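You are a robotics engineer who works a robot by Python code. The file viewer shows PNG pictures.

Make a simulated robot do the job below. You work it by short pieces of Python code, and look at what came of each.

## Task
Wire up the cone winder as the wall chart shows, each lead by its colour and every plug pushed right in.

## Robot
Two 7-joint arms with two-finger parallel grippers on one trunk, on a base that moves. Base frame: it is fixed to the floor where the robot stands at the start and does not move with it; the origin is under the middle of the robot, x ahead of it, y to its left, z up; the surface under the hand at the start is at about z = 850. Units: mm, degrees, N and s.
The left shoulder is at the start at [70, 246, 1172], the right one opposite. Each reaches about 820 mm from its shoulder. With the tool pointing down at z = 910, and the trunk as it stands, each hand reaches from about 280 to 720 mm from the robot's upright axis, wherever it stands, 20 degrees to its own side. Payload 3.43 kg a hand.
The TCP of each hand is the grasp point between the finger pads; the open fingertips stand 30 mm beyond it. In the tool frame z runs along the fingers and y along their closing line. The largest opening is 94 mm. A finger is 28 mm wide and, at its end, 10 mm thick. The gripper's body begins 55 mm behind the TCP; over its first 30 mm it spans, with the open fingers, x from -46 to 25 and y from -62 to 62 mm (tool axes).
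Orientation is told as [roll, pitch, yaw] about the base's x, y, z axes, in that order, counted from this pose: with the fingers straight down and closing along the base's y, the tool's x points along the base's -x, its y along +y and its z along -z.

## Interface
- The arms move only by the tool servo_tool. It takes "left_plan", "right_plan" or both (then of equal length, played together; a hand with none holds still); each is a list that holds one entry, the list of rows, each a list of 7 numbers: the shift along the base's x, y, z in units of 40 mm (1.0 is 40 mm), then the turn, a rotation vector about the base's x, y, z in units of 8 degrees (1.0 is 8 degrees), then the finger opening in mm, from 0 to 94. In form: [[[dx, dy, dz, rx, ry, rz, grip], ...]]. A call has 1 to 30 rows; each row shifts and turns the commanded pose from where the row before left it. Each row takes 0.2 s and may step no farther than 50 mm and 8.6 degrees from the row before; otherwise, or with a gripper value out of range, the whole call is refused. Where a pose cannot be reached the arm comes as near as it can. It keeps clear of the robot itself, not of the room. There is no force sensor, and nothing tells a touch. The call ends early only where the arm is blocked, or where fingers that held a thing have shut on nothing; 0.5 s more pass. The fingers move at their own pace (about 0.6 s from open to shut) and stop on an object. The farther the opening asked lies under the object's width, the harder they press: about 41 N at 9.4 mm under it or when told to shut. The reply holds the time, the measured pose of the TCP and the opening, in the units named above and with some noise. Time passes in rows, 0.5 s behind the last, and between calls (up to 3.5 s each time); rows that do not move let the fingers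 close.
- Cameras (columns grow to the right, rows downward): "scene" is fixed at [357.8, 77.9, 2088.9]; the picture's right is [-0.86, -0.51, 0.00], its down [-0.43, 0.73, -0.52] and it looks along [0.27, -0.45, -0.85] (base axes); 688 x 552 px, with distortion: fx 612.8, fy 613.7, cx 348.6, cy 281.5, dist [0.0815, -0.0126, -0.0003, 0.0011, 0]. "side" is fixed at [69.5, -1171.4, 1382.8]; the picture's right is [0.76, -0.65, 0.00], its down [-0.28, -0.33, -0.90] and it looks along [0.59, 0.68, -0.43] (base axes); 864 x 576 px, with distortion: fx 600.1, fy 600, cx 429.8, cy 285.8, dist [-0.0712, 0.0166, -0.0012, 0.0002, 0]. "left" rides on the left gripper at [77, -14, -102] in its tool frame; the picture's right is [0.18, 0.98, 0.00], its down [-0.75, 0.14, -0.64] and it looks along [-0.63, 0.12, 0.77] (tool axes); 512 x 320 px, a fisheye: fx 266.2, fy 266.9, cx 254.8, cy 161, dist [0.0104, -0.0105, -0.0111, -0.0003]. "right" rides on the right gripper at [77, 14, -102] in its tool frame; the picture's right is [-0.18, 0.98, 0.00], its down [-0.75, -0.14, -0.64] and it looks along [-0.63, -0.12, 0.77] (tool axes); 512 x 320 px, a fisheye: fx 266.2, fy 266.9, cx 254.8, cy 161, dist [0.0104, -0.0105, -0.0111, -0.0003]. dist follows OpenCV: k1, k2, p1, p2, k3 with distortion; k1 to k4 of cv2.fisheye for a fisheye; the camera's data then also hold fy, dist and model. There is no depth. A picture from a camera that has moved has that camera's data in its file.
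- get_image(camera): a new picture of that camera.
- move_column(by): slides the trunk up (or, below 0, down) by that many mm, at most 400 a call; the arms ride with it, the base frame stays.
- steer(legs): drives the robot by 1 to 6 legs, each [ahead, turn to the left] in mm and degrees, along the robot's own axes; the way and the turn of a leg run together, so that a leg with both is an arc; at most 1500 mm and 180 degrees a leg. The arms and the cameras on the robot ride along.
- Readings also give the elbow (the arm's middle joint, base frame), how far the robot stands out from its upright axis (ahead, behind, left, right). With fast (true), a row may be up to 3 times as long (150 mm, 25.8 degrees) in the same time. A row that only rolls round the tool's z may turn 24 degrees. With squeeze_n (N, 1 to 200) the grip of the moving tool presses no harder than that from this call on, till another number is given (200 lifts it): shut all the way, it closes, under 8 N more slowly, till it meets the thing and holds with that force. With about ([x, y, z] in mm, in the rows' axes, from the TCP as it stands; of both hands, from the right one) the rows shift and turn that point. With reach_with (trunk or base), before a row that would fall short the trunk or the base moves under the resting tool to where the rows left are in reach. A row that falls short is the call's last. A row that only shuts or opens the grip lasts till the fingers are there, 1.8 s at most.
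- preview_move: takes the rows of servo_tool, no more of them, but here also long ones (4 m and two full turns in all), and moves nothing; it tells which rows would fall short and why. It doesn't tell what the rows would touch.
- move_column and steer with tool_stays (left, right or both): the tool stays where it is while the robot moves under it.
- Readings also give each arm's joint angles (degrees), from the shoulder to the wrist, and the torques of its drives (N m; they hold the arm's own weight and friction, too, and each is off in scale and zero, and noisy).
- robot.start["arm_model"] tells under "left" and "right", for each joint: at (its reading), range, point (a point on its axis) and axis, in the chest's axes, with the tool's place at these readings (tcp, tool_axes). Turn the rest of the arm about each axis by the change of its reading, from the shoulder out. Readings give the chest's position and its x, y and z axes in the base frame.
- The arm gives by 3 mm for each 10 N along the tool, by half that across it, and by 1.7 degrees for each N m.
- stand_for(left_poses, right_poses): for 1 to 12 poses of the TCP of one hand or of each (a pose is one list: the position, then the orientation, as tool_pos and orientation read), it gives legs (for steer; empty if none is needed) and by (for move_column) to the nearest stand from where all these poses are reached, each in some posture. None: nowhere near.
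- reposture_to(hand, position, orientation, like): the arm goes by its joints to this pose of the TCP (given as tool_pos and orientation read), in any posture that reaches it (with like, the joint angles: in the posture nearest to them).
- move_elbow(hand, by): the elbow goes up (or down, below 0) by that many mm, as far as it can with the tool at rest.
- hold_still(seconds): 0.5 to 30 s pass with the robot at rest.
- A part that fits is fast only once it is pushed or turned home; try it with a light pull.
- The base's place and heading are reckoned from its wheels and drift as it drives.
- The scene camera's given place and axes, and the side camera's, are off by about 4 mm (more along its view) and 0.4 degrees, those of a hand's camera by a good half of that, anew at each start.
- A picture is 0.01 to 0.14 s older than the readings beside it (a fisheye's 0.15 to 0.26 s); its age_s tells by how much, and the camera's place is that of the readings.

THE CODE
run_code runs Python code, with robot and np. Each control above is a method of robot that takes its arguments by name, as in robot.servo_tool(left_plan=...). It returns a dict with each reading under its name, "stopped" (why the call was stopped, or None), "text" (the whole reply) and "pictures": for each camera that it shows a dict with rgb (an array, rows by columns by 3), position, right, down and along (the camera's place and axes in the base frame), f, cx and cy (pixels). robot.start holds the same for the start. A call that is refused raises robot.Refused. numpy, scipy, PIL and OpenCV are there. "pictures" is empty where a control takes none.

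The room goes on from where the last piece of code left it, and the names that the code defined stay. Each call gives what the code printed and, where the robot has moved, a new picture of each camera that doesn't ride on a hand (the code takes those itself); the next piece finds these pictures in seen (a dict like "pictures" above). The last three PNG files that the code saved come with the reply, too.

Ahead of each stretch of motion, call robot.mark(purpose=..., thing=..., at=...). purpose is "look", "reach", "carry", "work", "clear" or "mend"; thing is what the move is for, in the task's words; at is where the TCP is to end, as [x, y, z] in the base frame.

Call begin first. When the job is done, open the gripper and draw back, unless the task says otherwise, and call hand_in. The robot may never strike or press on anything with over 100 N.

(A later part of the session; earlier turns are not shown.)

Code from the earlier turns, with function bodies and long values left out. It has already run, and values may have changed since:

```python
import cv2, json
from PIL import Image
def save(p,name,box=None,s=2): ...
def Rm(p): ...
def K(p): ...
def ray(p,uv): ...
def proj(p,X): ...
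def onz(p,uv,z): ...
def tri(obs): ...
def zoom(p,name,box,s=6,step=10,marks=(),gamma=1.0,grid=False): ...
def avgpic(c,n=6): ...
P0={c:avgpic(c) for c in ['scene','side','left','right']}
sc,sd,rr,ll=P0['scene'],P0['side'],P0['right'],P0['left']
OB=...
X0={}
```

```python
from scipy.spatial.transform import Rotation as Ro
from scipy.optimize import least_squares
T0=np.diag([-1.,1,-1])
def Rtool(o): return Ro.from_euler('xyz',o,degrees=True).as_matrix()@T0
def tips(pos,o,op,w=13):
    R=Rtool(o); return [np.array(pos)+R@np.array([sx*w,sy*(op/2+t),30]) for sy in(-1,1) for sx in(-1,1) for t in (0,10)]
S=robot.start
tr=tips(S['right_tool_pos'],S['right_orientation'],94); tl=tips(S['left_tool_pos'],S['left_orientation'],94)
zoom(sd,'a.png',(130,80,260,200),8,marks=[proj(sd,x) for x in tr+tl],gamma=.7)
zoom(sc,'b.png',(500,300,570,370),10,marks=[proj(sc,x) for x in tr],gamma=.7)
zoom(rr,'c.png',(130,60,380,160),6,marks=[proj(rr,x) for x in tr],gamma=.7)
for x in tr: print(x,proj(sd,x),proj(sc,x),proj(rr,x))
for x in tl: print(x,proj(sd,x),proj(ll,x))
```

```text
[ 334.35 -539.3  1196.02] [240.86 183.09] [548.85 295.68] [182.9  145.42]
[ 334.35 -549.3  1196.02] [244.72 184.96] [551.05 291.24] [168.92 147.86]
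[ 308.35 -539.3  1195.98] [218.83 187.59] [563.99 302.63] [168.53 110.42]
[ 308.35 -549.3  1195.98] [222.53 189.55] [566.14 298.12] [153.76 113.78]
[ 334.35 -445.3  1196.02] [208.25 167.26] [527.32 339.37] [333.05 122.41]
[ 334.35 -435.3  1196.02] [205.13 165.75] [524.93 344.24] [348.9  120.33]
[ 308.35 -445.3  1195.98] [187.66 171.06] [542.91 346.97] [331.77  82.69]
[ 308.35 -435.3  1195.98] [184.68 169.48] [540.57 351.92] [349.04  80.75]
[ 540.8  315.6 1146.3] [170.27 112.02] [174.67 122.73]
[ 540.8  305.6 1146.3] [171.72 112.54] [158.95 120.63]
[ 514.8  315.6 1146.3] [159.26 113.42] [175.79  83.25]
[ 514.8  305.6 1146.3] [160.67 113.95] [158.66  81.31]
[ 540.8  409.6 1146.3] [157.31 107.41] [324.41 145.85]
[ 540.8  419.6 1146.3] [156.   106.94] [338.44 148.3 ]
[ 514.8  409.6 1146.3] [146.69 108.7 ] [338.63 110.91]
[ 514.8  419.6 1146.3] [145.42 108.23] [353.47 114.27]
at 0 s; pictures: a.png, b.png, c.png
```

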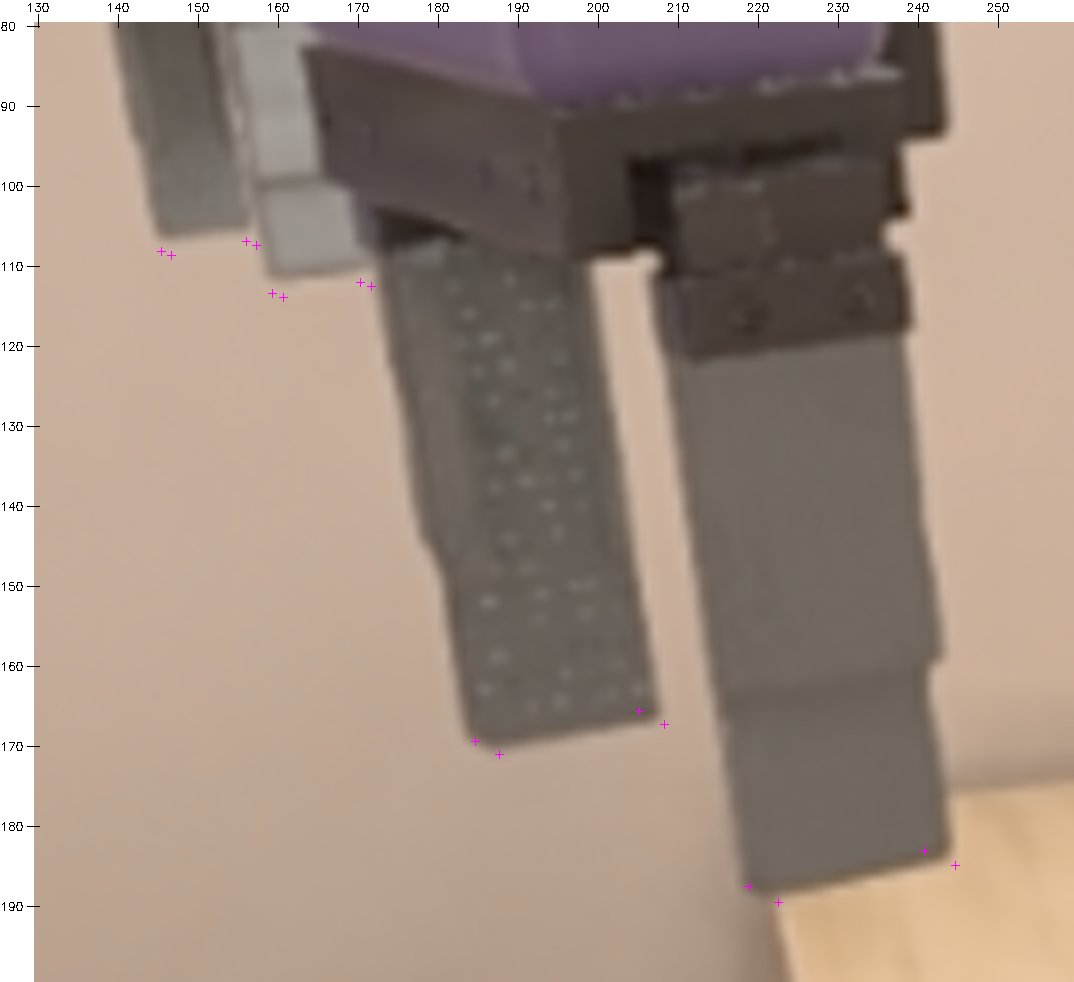

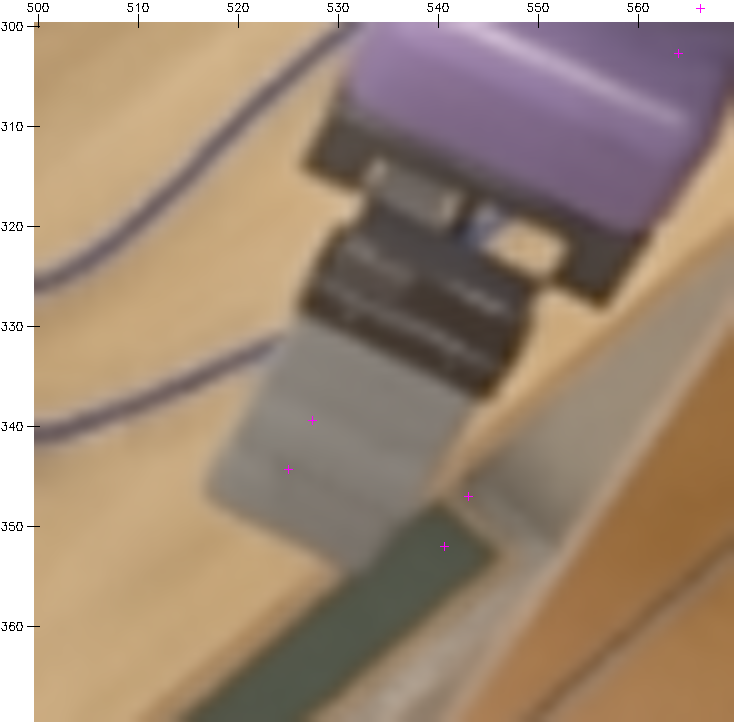

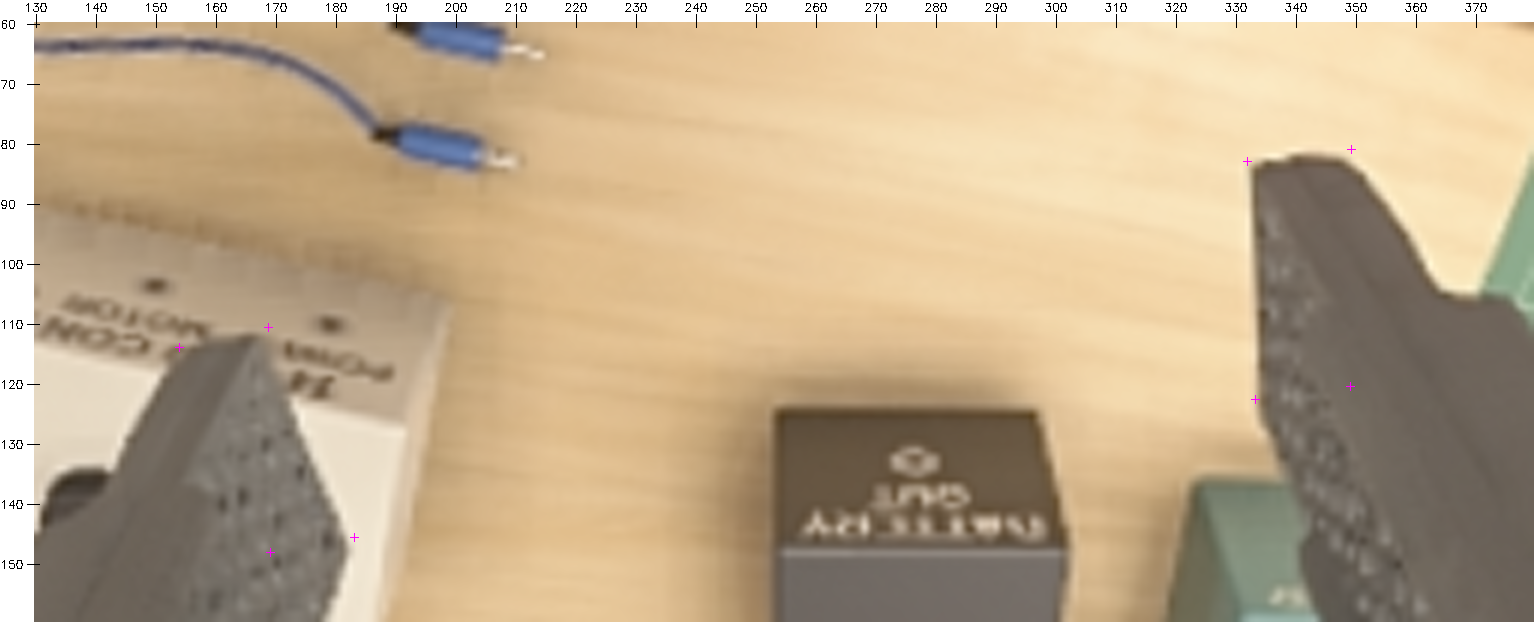

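```python
def corr(p,d):
    q=dict(p); R=Rm(p); U,_,Vt=np.linalg.svd(R); R=U@Vt
    q['position']=np.array(p['position'])+R.T@d[:3]
    R2=Ro.from_rotvec(np.radians(d[3:6])).as_matrix()@R
    q['right'],q['down'],q['along']=R2
    return q
OB['red1'].append((ll,(22,81)));OB['red2'].append((ll,(12,73.5)))
OB['y1']=[(sc,(179.5,417.3)),(ll,(42.3,150.2))]
OB['y2']=[(sc,(192.5,429.5)),(ll,(40,138))]
known=[(sd,tr[1],(244.3,184)),(sd,tr[3],(222,189)),(sd,tr[4],(207.8,166.5)),(sd,tr[6],(187.2,170.5)),(sd,tl[3],(160,111.8)),(sd,tl[6],(146,106.6)),(sd,tl[4],(156.6,105.3)),
(sc,tr[5],(516.5,347.2)),(sc,tr[7],(532,355)),(rr,tr[0],(182.3,147)),(rr,tr[2],(168,111.5)),(rr,tr[4],(333.6,124)),(rr,tr[6],(332.4,83.3))]
cams=[sc,sd,rr,ll]; ci=lambda p:[i for i,c in enumerate(cams) if c is p][0]
keys=list(OB)
def res(x):
    cs=[corr(c,x[6*i:6*i+6]) for i,c in enumerate(cams)]
    r=[]
    for i in range(4):
        s=1 if i<2 else .55
        r+=list(x[6*i:6*i+6]/(s*np.array([3,3,5,.35,.35,.35])))
    for j,k in enumerate(keys):
        X=x[24+3*j:27+3*j]
        for p,uv in OB[k]: r+=list((proj(cs[ci(p)],X)-uv)/.6)
    for p,X,uv in known: r+=list((proj(cs[ci(p)],X)-uv)/.7)
    return np.array(r)
x0=np.concatenate([np.zeros(24)]+[tri(OB[k])[0] for k in keys])
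sol=least_squares(res,x0,loss='soft_l1')
DC={n:sol.x[6*i:6*i+6] for i,n in enumerate(['scene','side','right','left'])}
print(DC, np.sqrt(np.mean(sol.fun**2)))
X0={k:sol.x[24+3*j:27+3*j] for j,k in enumerate(keys)}
for k in keys: print(k,X0[k])
SC=corr(sc,DC['scene']);SD=corr(sd,DC['side'])
for k,uv,z in [('cntBL',(398,217),926),('winBL',(271,375),930),('y1tip',(171,425),858),('y1rear',(187.5,409.7),858),('y2tip',(184,437.5),858),('y2rear',(200.7,421.7),858),('r1tip',(266,472),858),('r1rear',(256.5,452.5),858),('r2tip',(284.3,461.5),858),('r2rear',(274.3,442.7),858),('ledge',(275,316),850),('ledge2',(330,278),850),('ledge3',(395,232),850),('edge',(400,466),850),('edge',(510,368),850),('edge',(300,547),850),('endedge',(540,233),850),('endedge',(500,202),850),('wall',(160,385),850),('wall',(268,311),850)]:
    print(k,onz(SC,uv,z))
for uv in [(262,380),(304,575),(222,176),(357,166),(728,538)]: print(onz(SD,uv,850))
```

```text
{'scene': array([ 1.09, -1.47,  1.07, -0.21, -0.68, -0.02]), 'side': array([-0.13, -2.3 ,  0.2 ,  0.26, -0.03, -0.  ]), 'right': array([-0.02, -0.81,  0.91, -0.02, -0.02,  0.04]), 'left': array([ 0.09,  0.14, -1.79,  0.01,  0.05,  0.03])} 0.3594678258766645
ctl_FL [ 471.67 -633.2   935.75]
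ctl_FR [ 386.31 -799.5   935.26]
ctl_BL [ 576.29 -686.68  935.38]
ctl_BR [ 491.75 -853.58  935.6 ]
ctl_FLb [ 470.39 -631.05  861.89]
ctl_FRb [ 384.94 -801.5   854.63]
POWER [ 455.59 -662.58  891.97]
MOTOR [ 427.78 -716.43  890.16]
COUNT [ 400.62 -769.93  890.49]
bat_FL [ 554.01 -443.62  935.34]
bat_FR [ 535.49 -532.6   935.48]
bat_BL [ 667.47 -464.97  935.23]
bat_BR [ 650.09 -556.45  935.3 ]
bat_FLb [ 552.71 -444.14  853.85]
bat_FRb [ 534.33 -534.46  855.72]
BAT [ 542.33 -488.83  890.18]
win_FL [ 618.19 -254.86  935.31]
win_FR [ 591.64 -388.16  934.12]
win_BR [ 706.17 -411.35  935.35]
cone [ 675.15 -319.9  1061.21]
cnt_FL [ 585.35 -718.38  934.73]
cnt_FR [ 557.61 -794.7   934.76]
blue1 [ 381.97 -603.47  857.34]
blue2 [ 416.76 -620.52  856.44]
red1 [ 668.32 -136.58  856.75]
red2 [ 648.11 -170.47  857.16]
matc [ 839.69 -394.52  850.05]
y1 [ 864.04 -127.74  858.29]
y2 [ 824.98 -120.88  858.16]
cntBL [ 698.82 -766.66  926.  ]
winBL [ 731.69 -276.89  930.  ]
y1tip [ 869.1  -106.45  858.  ]
y1rear [ 860.51 -148.55  858.  ]
y2tip [830.16 -99.24 858.  ]
y2rear [ 821.37 -141.82  858.  ]
r1tip [ 648.76 -125.33  858.  ]
r1rear [ 686.7  -147.17  858.  ]
r2tip [ 628.94 -160.21  858.  ]
r2rear [ 667.01 -181.22  858.  ]
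ledge [ 830.91 -425.89  850.  ]
ledge2 [ 775.49 -577.74  850.  ]
ledge3 [ 705.59 -776.32  850.  ]
edge [ 427.11 -270.89  850.  ]
edge [ 318.68 -579.39  850.  ]
edge [519.56 -46.96 850.  ]
endedge [ 394.18 -955.72  850.  ]
endedge [ 517.91 -997.14  850.  ]
wall [ 948.01 -164.21  850.  ]
wall [ 852.04 -428.6   850.  ]
[ 372.22 -423.98  850.  ]
[ 242.41 -772.35  850.  ]
[804.62 728.68 850.  ]
[1210.04  534.4   850.  ]
[  618.98 -1040.48   850.  ]
at 0 s; pictures: none, as the robot has not moved
```

```python
TH=np.radians(-20.3); U=np.array([np.cos(TH),np.sin(TH),0]); V=np.array([-np.sin(TH),np.cos(TH),0]); Z=np.array([0,0,1.])
def uv2(u,v,z=0): return U*u+V*v+Z*z
def touv(X): return np.array([np.dot(X,U),np.dot(X,V),X[2]])
def projN(p,X):
    c=(np.asarray(X,float)-p['position'])@Rm(p).T
    if p['model']=='fisheye':
        r=np.hypot(c[:,0],c[:,1])+1e-9; t=np.arctan2(r,c[:,2]); k=p['dist']
        td=t*(1+k[0]*t**2+k[1]*t**4+k[2]*t**6+k[3]*t**8)
        td=np.where(t>1.3,9,td)
        return np.stack([p['cx']+p['f']*td*c[:,0]/r,p['cy']+p['fy']*td*c[:,1]/r],1)
    x=c[:,0]/c[:,2];y=c[:,1]/c[:,2];r2=x*x+y*y;k=p['dist'];m=1+k[0]*r2+k[1]*r2*r2
    return np.stack([p['cx']+p['f']*(x*m+2*k[2]*x*y+k[3]*(r2+2*x*x)),p['cy']+p['fy']*(y*m+k[2]*(r2+2*y*y)+2*k[3]*x*y)],1)
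def plan(p,name,z=853,ur=(470,960),vr=(-790,270),s=1.4,step=50):
    us=ur[1]-np.arange(int((ur[1]-ur[0])*s))/s; vs=vr[1]-np.arange(int((vr[1]-vr[0])*s))/s
    vv,uu=np.meshgrid(vs,us); X=uu.reshape(-1,1)*U+vv.reshape(-1,1)*V+Z*z
    m=projN(p,X).reshape(*uu.shape,2).astype(np.float32)
    a=np.clip(cv2.remap(np.array(p['rgb'],np.float32),m[...,0],m[...,1],cv2.INTER_CUBIC),0,255).astype(np.uint8)
    for u in range((ur[0]//step+1)*step,ur[1],step):
        cv2.putText(a,str(u),(0,int((ur[1]-u)*s)+4),0,.4,(0,0,255),1)
        for v in range((vr[0]//step+1)*step,vr[1],step):
            cv2.circle(a,(int(round((vr[1]-v)*s)),int(round((ur[1]-u)*s))),1,(0,255,255),-1)
    for v in range((vr[0]//step+1)*step,vr[1],step): cv2.putText(a,str(v),(int((vr[1]-v)*s)-14,12),0,.4,(0,0,255),1)
    Image.fromarray(a).save(name)
plan(SC,'a.png'); plan(SC,'b.png',935)
for k in X0: print(k,touv(X0[k]))
print('post',touv(tri([(SC,(342.3,363.3)),(SD,(369,274))])[0]),touv(tri([(SC,(342,349)),(SD,(367.5,235))])[0]),touv(tri([(SC,(333.5,347.3)),(SD,(369.5,227))])[0]))
print('wheel',touv(tri([(SC,(426,201.5)),(SD,(578,341))])[0]))
print('knob',touv(tri([(SC,(479.5,257.5)),(SD,(456.5,395.5))])[0]))
def L(p,pts): 
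    X=np.array([onz(p,q,852) for q in pts]); return np.linalg.norm(np.diff(X,axis=0),axis=1).sum()
print('red',L(SC,[(257,452),(260.5,440),(259,428),(252,416),(238,405),(223,393),(215,381),(214,371),(219,363.5),(227,361.5),(236,365),(247,375),(257,388),(268,407),(276,428),(276.5,438),(275,443)]))
print('yel',L(SC,[(187,410),(200,408),(214,401),(230,385),(245,366),(258,345),(270,328),(281,318),(291,315.5),(299,319),(302.5,327),(300,337),(288,355),(270,376),(250,393),(225,412),(211,421),(201,422)]))
print('blue',L(SD,[(330,445),(324,462),(323,500),(326,535),(337,554),(355,560),(372,554),(378,535),(372,510),(358,483),(351,460),(354,446),(360,440)]))
AM=robot.start['arm_model']
def fk(h,q):
    m=AM[h]; R=np.eye(3); t=np.zeros(3); pts=[]; axs=[]
    for i in range(7):
        p=R@np.array(m['point'][i])+t; a=R@np.array(m['axis'][i]); a/=np.linalg.norm(a)
        pts.append(p); axs.append(a)
        Ri=cv2.Rodrigues(a*np.radians(q[i]-m['at'][i]))[0]
        R=Ri@R; t=Ri@(t-p)+p
    return R@np.array(m['tcp'])+t, R@np.array(m['tool_axes']).T, np.array(pts), np.array(axs)
for q4 in [2,10,20,30,40,50,60,80,100,120,144]:
    q=list(AM['left']['at']);q[3]=q4;_,_,pts,_=fk('left',q);print(q4,np.linalg.norm(pts[5]-pts[1]))
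```

```text
ctl_FL [ 662.05 -430.23  935.75]
ctl_FR [ 639.69 -615.82  935.26]
ctl_BL [ 778.73 -444.1   935.38]
ctl_BR [ 757.34 -629.96  935.6 ]
ctl_FLb [ 660.11 -428.66  861.89]
ctl_FRb [ 639.1  -618.17  854.63]
POWER [ 657.16 -463.37  891.97]
MOTOR [ 649.77 -523.52  890.16]
COUNT [ 642.85 -583.12  890.49]
bat_FL [ 673.5  -223.86  935.34]
bat_FR [ 687.   -313.74  935.48]
bat_BL [ 787.32 -204.53  935.23]
bat_BR [ 802.76 -296.35  935.3 ]
bat_FLb [ 672.47 -224.8   853.85]
bat_FRb [ 686.56 -315.88  855.72]
BAT [ 678.24 -270.32  890.18]
win_FL [668.22 -24.56 935.31]
win_FR [ 689.56 -158.79  934.12]
win_BR [ 805.02 -140.81  935.35]
cone [ 744.2   -65.79 1061.21]
cnt_FL [ 798.22 -470.68  934.73]
cnt_FR [ 798.68 -551.89  934.76]
blue1 [ 567.61 -433.47  857.34]
blue2 [ 606.15 -437.39  856.44]
red1 [674.19 103.76 856.75]
red2 [666.99  64.97 857.16]
matc [924.41 -78.7  850.05]
y1 [854.69 179.96 858.29]
y2 [815.68 172.85 858.16]
post [ 708.7  -131.87  936.44] [ 708.56 -130.   1009.12] [ 717.16 -116.59 1018.44]
wheel [ 882.61 -522.47  983.69]
knob [ 709.98 -529.51  947.18]
red 481.26240934788314
yel 670.148473020704
blue 413.43005191601685
2 624.8644246088205
10 626.7308901578994
20 624.7924315033465
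30 618.123511435643
40 606.7756930713141
50 590.8367996775258
60 570.4303812355952
80 516.8833819122527
100 447.8080538677898
120 365.40254272955076
144 252.84699878437613
at 0 s; pictures: a.png, b.png
```

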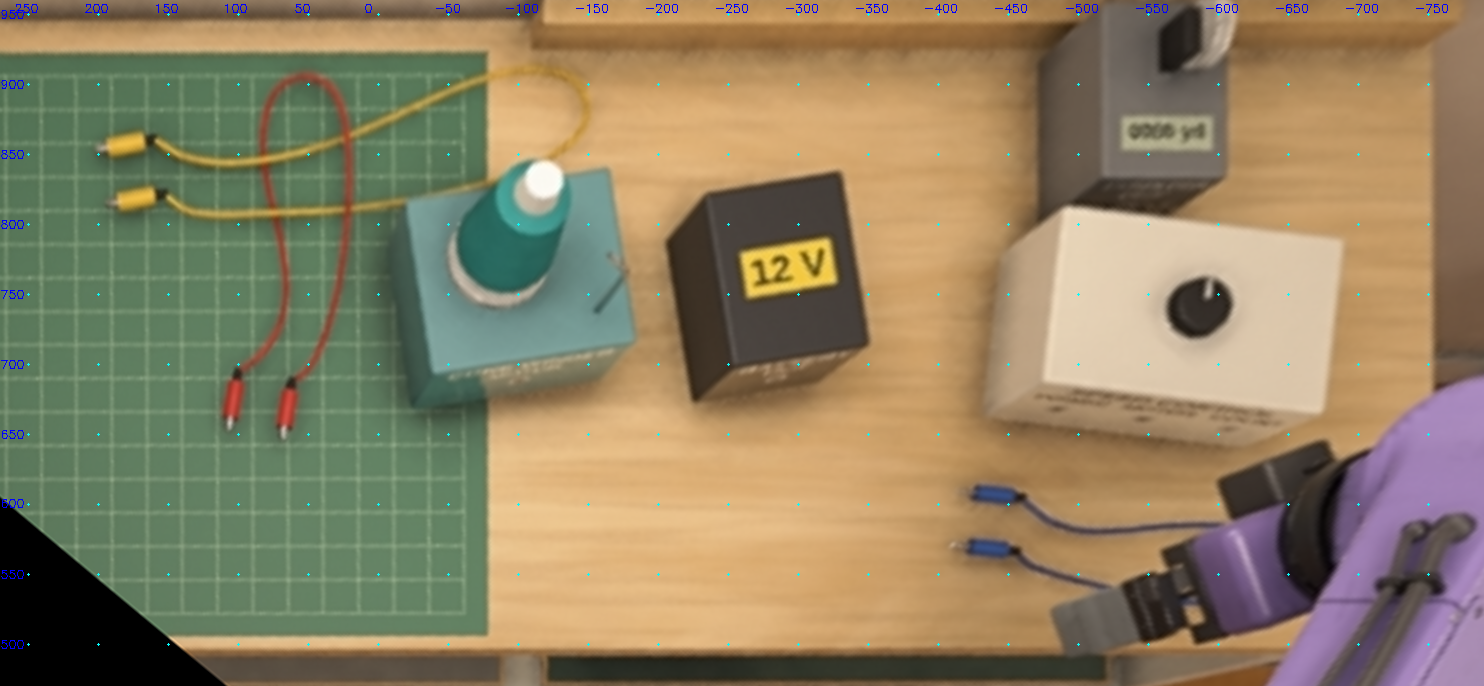

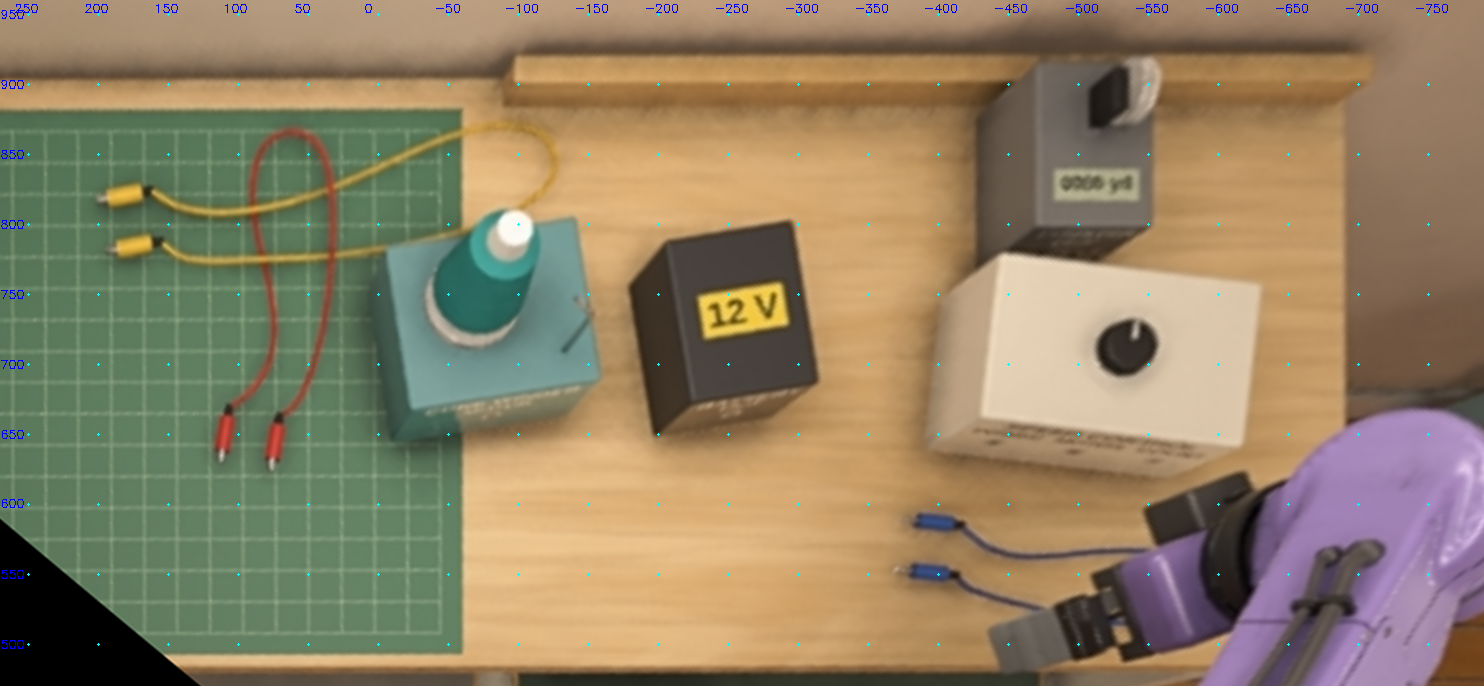

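```python
def Rz(a): return Ro.from_euler('z',a,degrees=True).as_matrix()
def toRobot(stand,X,R):
    b=uv2(stand[0],stand[1]); Q=Rz(-20.3+stand[2]).T
    return Q@(np.array(X)-b),Q@R
def mkrows(p0,R0,wps,vmax=45,wmax=8.2):
    rows=[]
    for p,R,g in wps:
        d=np.array(p)-p0; rv=Ro.from_matrix(R@R0.T).as_rotvec(degrees=True)
        n=max(1,int(np.ceil(max(np.linalg.norm(d)/vmax,np.linalg.norm(rv)/wmax))))
        rows+=[[*(d/n/40),*(rv/n/8),g]]*n; p0=np.array(p,float);R0=R
    return [[float(x) for x in r] for r in rows]
def Ry_(yaw,pitch=0): return Rtool([0,pitch,yaw])
def prev(h,wps,stand):
    w=[(*toRobot(stand,p,R),40) for p,R in wps]
    rows=mkrows(np.array(S[h+'_tool_pos']),Rtool(S[h+'_orientation']),w,400,60)
    r=robot.preview_move(**{h+'_plan':[rows]}); return r
st=(185,-235,-12)
r=prev('left',[(uv2(816,168,960),Ry_(78)),(uv2(816,168,881),Ry_(78)),(uv2(816,168,960),Ry_(78)),(uv2(620,-100,915),Ry_(-11)),(uv2(660,-95,915),Ry_(-11)),(uv2(620,0,1000),Ry_(70)),(uv2(672,64,960),Ry_(151)),(uv2(672,64,881),Ry_(151))],st)
print(r)
r=prev('left',[(uv2(856,175,960),Ry_(78)),(uv2(856,175,881),Ry_(78)),(uv2(856,175,960),Ry_(78)),(uv2(570,0,980),Ry_(30)),(uv2(560,-515,915),Ry_(-27)),(uv2(590,-518,915),Ry_(-27))],st)
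print(r['text'])
r=prev('right',[(uv2(606,-442,960),Ry_(65)),(uv2(606,-442,881),Ry_(65)),(uv2(600,-578,915),Ry_(-27)),(uv2(600,-578,1020),Ry_(-27)),(uv2(800,-511,1020),Ry_(-20)),(uv2(800,-511,910),Ry_(-20)),(uv2(750,-511,1020),Ry_(-20)),(uv2(567,-440,881),Ry_(65))],st)
print(r['text'])
```

```text
{'stopped': None, 'text': 'every row is in reach', 'every row is in reach': '', 'pictures': {}}
every row is in reach
right hand would fall short: row 1, 2, 3, 4, 5 (row 1: the arm would meet the robot's body; short by 155.0 mm and 31.0 degrees; another posture of the arm reaches the last pose; with reach_with the robot looks for a place from which the rows are in reach)
at 0 s; pictures: scene, side
```

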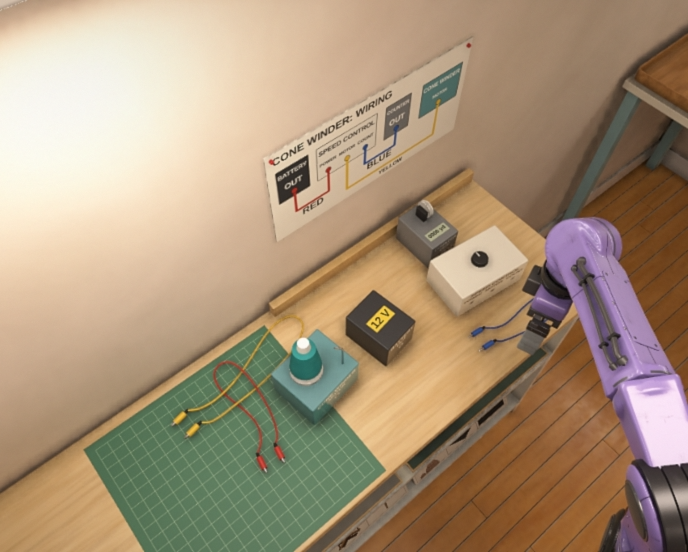

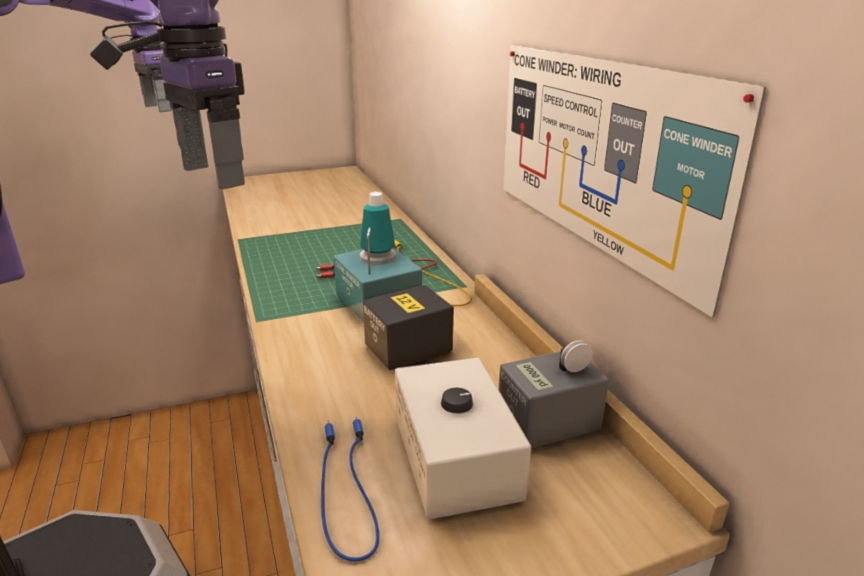

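```python
def prevR(h,first,wps,stand):
    w=[(np.array(p,float),R,40) for p,R in first]+[(*toRobot(stand,p,R),40) for p,R in wps]
    rows=mkrows(np.array(S[h+'_tool_pos']),Rtool(S[h+'_orientation']),w,400,60)
    r=robot.preview_move(**{h+'_plan':[rows]}); return r
W=[(uv2(606,-442,960),Ry_(65)),(uv2(606,-442,881),Ry_(65)),(uv2(600,-578,915),Ry_(-27)),(uv2(600,-578,1020),Ry_(-27)),(uv2(800,-511,1020),Ry_(-20)),(uv2(800,-511,910),Ry_(-20)),(uv2(750,-511,1020),Ry_(-20)),(uv2(567,-440,881),Ry_(65))]
print(toRobot(st,*W[0])[0])
for f in [[((400,-450,1050),Ry_(20))],[((480,-400,1100),Ry_(20))],[((500,-300,1080),Ry_(40))],[((420,-380,1000),Ry_(0))]]:
    print(f[0][0],prevR('right',f,W,st)['text'])
```

```text
[ 454.84 -114.95  960.  ]
(400, -450, 1050) every row is in reach
(480, -400, 1100) every row is in reach
(500, -300, 1080) every row is in reach
(420, -380, 1000) every row is in reach
at 0 s; pictures: scene, side
```

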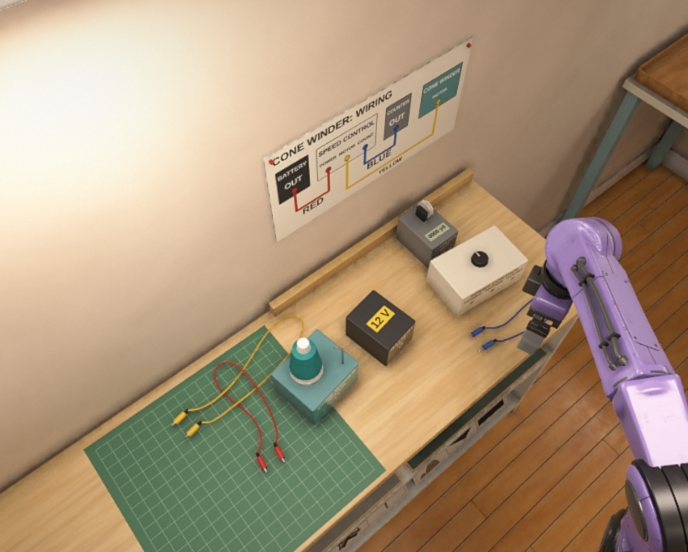

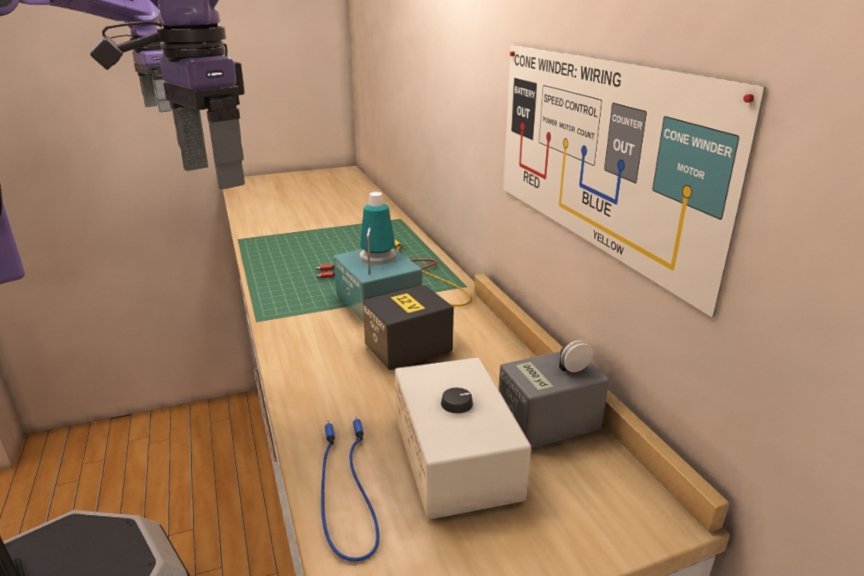

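```python
mk=[proj(SC,uv2(u,v,0)) for u in (480,520) for v in range(-700,1,100)]
zoom(SC,'a.png',(320,330,688,552),3,step=20,marks=mk)
print([touv(onz(SC,q,0)) for q in [(687,300),(687,551),(600,551),(545,235)]])
print([touv(onz(SD,q,0)) for q in [(10,467),(22,433),(256,390)]])
```

```text
[array([  401.64, -1602.41,     0.  ]), array([-117.19, -829.42,    0.  ]), array([  44.83, -621.71,    0.  ]), array([  950.26, -1422.89,     0.  ])]
[array([-325.25,  780.13,    0.  ]), array([-324.88,  963.83,    0.  ]), array([504.75, 949.74,   0.  ])]
at 0 s; pictures: a.png
```

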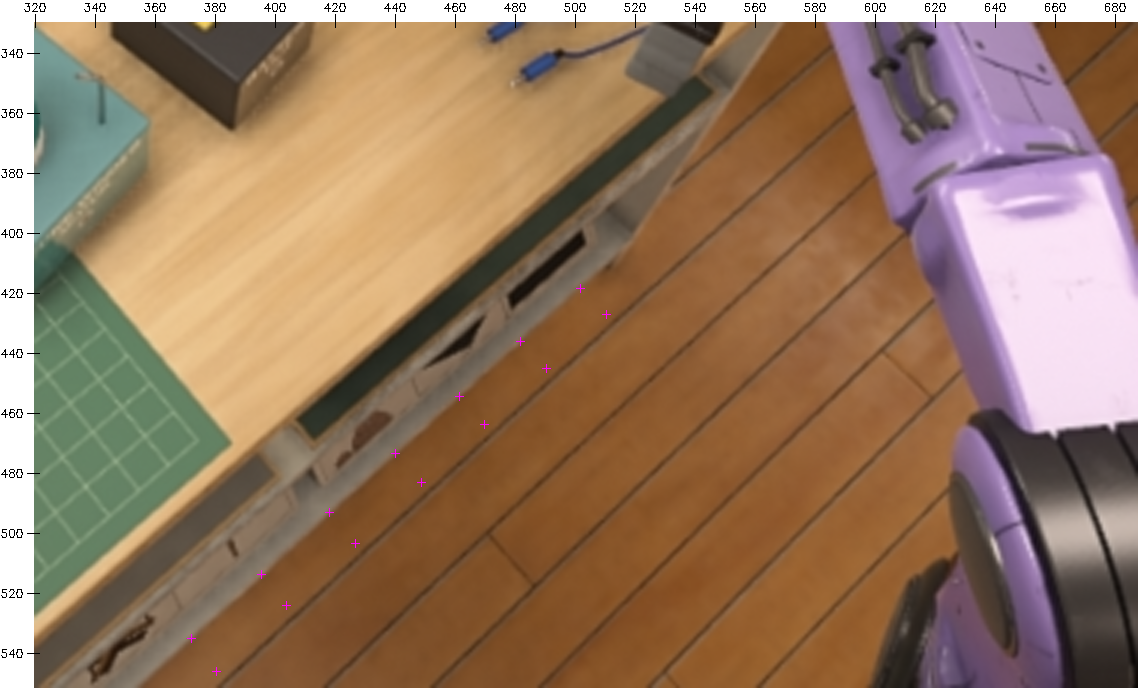

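```python
robot.mark(purpose='reach',thing='blue lead, first plug',at=[416,-625,881])
r=robot.steer(legs=[[0,-72],[299,0],[0,39.7]])
print(r['text']); LAST=r
P1={c:avgpic(c) for c in ['left','right']}
save(P1['left'],'l.png');save(P1['right'],'r.png')
```

```text
clock: 7.7
left_tool_pos: [735.6, -260.6, 1176.6]
left_orientation: [0.1, -0.1, -32.2]
left_opening: 93.9
left_joint angles: [154.1, -3.8, -23.4, 81.8, 40.3, -90.4, 3.5]
left_joint torques: [13.42, -0.77, -2.01, -7.3, -0.03, 0.03, -0.07]
left_elbow: [409.1, -201.5, 1418.8]
right_tool_pos: [105.3, -872.6, 1225.6]
right_orientation: [0.0, 0.0, -32.1]
right_opening: 94.0
right_joint angles: [169.7, -11.6, -55.6, 105.4, 43.6, -94.2, -29.8]
right_joint torques: [4.81, -4.73, -1.72, -5.69, 0.14, -0.14, -0.05]
right_elbow: [97.3, -537.4, 1454.7]
trunk travel left (down, up): [-752.0, 88.0]
robot x, y, heading: [95.4, -287.5, -32.3]
stands out: [574.0, 272.0, 425.0, 553.0]
chest position: [94.4, -286.1, 1172.2]
chest axes: [[0.8457, -0.5336, -0.0001], [0.5336, 0.8457, 0.0003], [-0.0001, -0.0002, 1.0]]
at 8 s; pictures: scene, side, l.png, r.png
```

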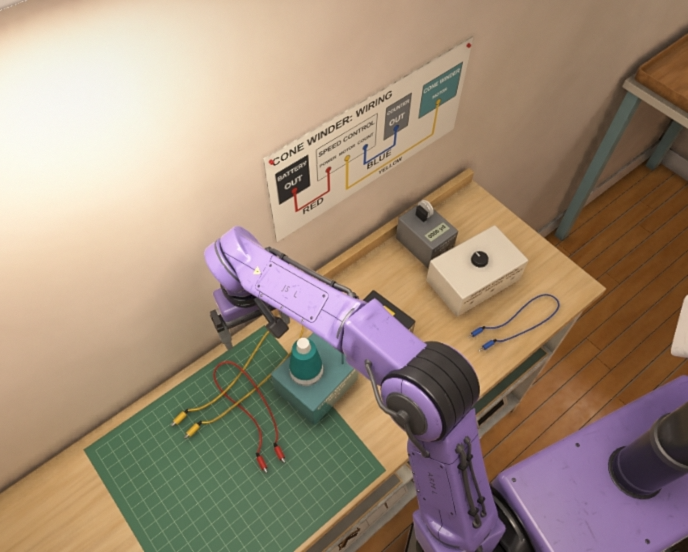

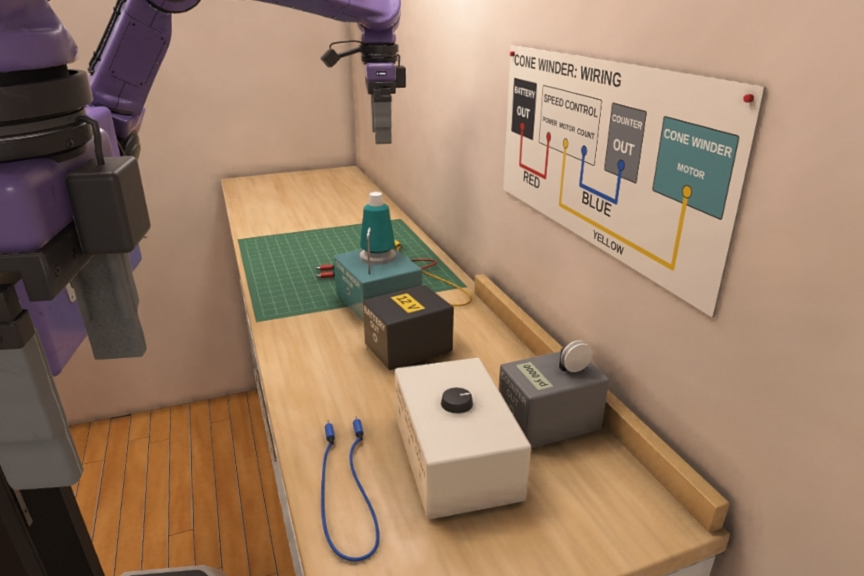

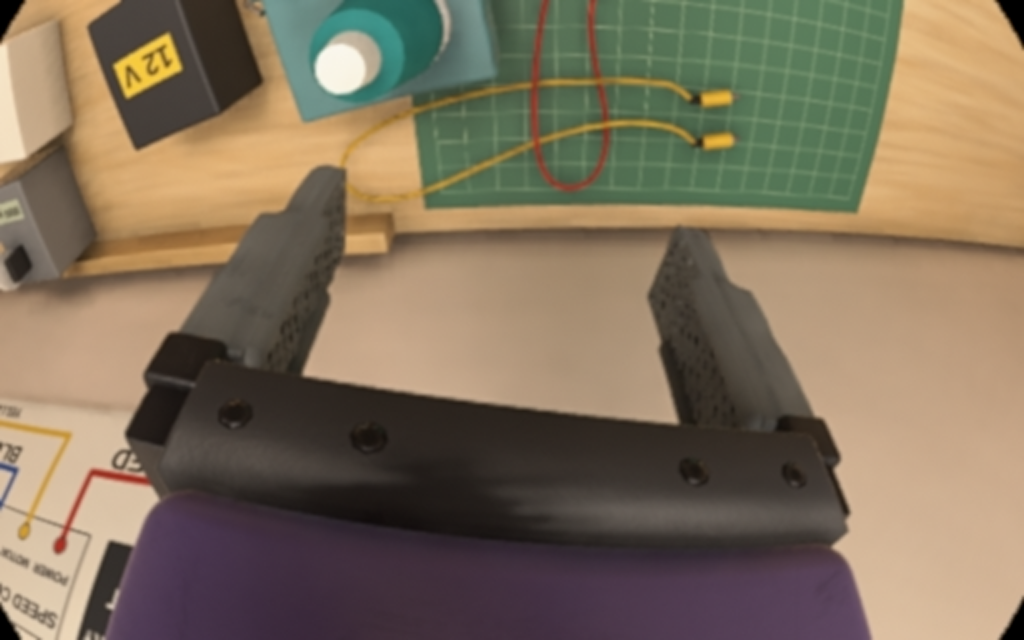

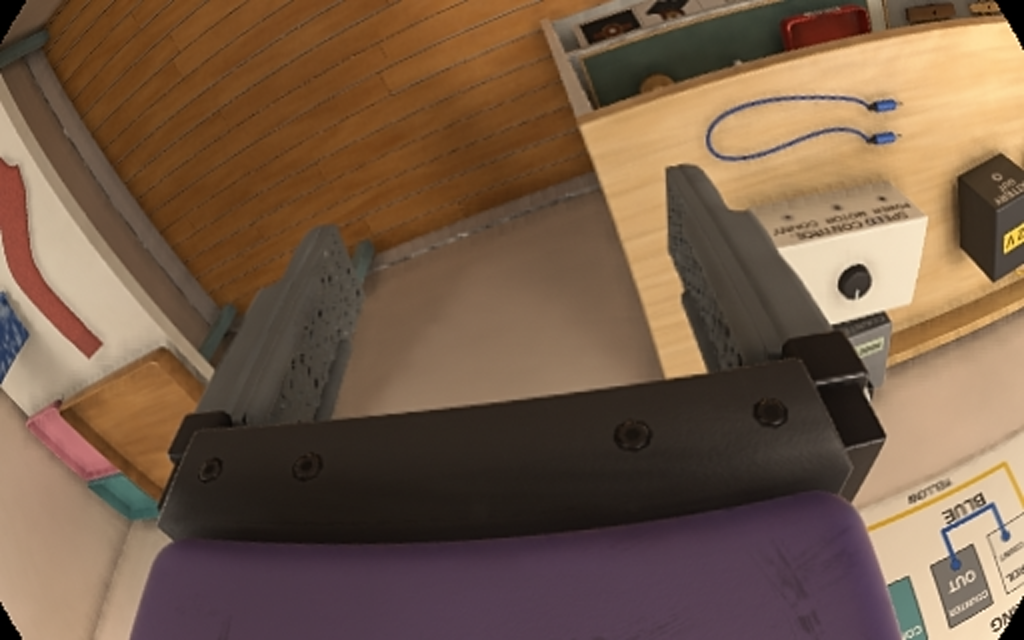

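```python
def inb(m,b): return b[0]<m[0]<b[2] and b[1]<m[1]<b[3]
R1=corr(P1['right'],DC['right']);L1=corr(P1['left'],DC['left'])
b=(345,35,512,200)
zoom(R1,'a.png',b,7,marks=[proj(R1,X) for X in X0.values() if inb(proj(R1,X),b)])
for k,X in X0.items():
    if inb(proj(R1,X),b): print('R',k,proj(R1,X))
b=(0,0,200,140)
zoom(L1,'b.png',b,6,marks=[proj(L1,X) for X in X0.values() if inb(proj(L1,X),b)])
b=(200,0,390,115)
zoom(L1,'c.png',b,7,marks=[proj(L1,X) for X in X0.values() if inb(proj(L1,X),b)])
for k,X in X0.items():
    if inb(proj(L1,X),(0,0,390,140)): print('L',k,proj(L1,X))
rs=[robot.get_image(camera='right') for _ in range(4)]
print(rs[0].keys(), rs[0]['text'])
for r in rs: print(r['pictures']['right']['position'],r['pictures']['right']['along']*100)
```

```text
R ctl_FL [463.19 106.46]
R ctl_FR [386.32 121.68]
R ctl_BL [454.14 150.32]
R ctl_BR [384.12 167.96]
R ctl_FLb [445.56  88.94]
R ctl_FRb [370.5  101.31]
R POWER [440.6   97.89]
R MOTOR [417.26 101.58]
R COUNT [392.33 106.52]
R bat_FR [497.4  103.85]
R bat_BR [495.23 140.78]
R bat_FLb [499.53  75.28]
R bat_FRb [477.59  87.18]
R BAT [497.49  87.27]
R cnt_FL [444.35 159.6 ]
R cnt_FR [415.32 170.19]
R blue1 [441.31  50.76]
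R blue2 [440.72  67.28]
L ctl_FL [ 0.85 21.02]
L ctl_BL [10.25 77.83]
L ctl_FLb [25.13  8.41]
L POWER [ 6.35 17.26]
L bat_FR [40.85 11.7 ]
L bat_BL [106.64  55.51]
L bat_BR [64.2  74.45]
L bat_FRb [67.47  1.61]
L win_BR [147.4   60.73]
L cone [163.58  33.08]
L cnt_FL [ 6.66 89.  ]
L matc [208.5  104.07]
L y1 [354.81  69.72]
L y2 [353.86  48.08]
dict_keys(['stopped', 'text', 'taken', 'pictures']) taken
[  49.1 -819.2 1328.4] [ 47.18 -43.83 -76.51]
[  49.1 -819.2 1328.4] [ 47.18 -43.83 -76.51]
[  49.1 -819.2 1328.4] [ 47.18 -43.83 -76.51]
[  49.1 -819.2 1328.4] [ 47.18 -43.83 -76.51]
at 8 s; pictures: a.png, b.png, c.png
```

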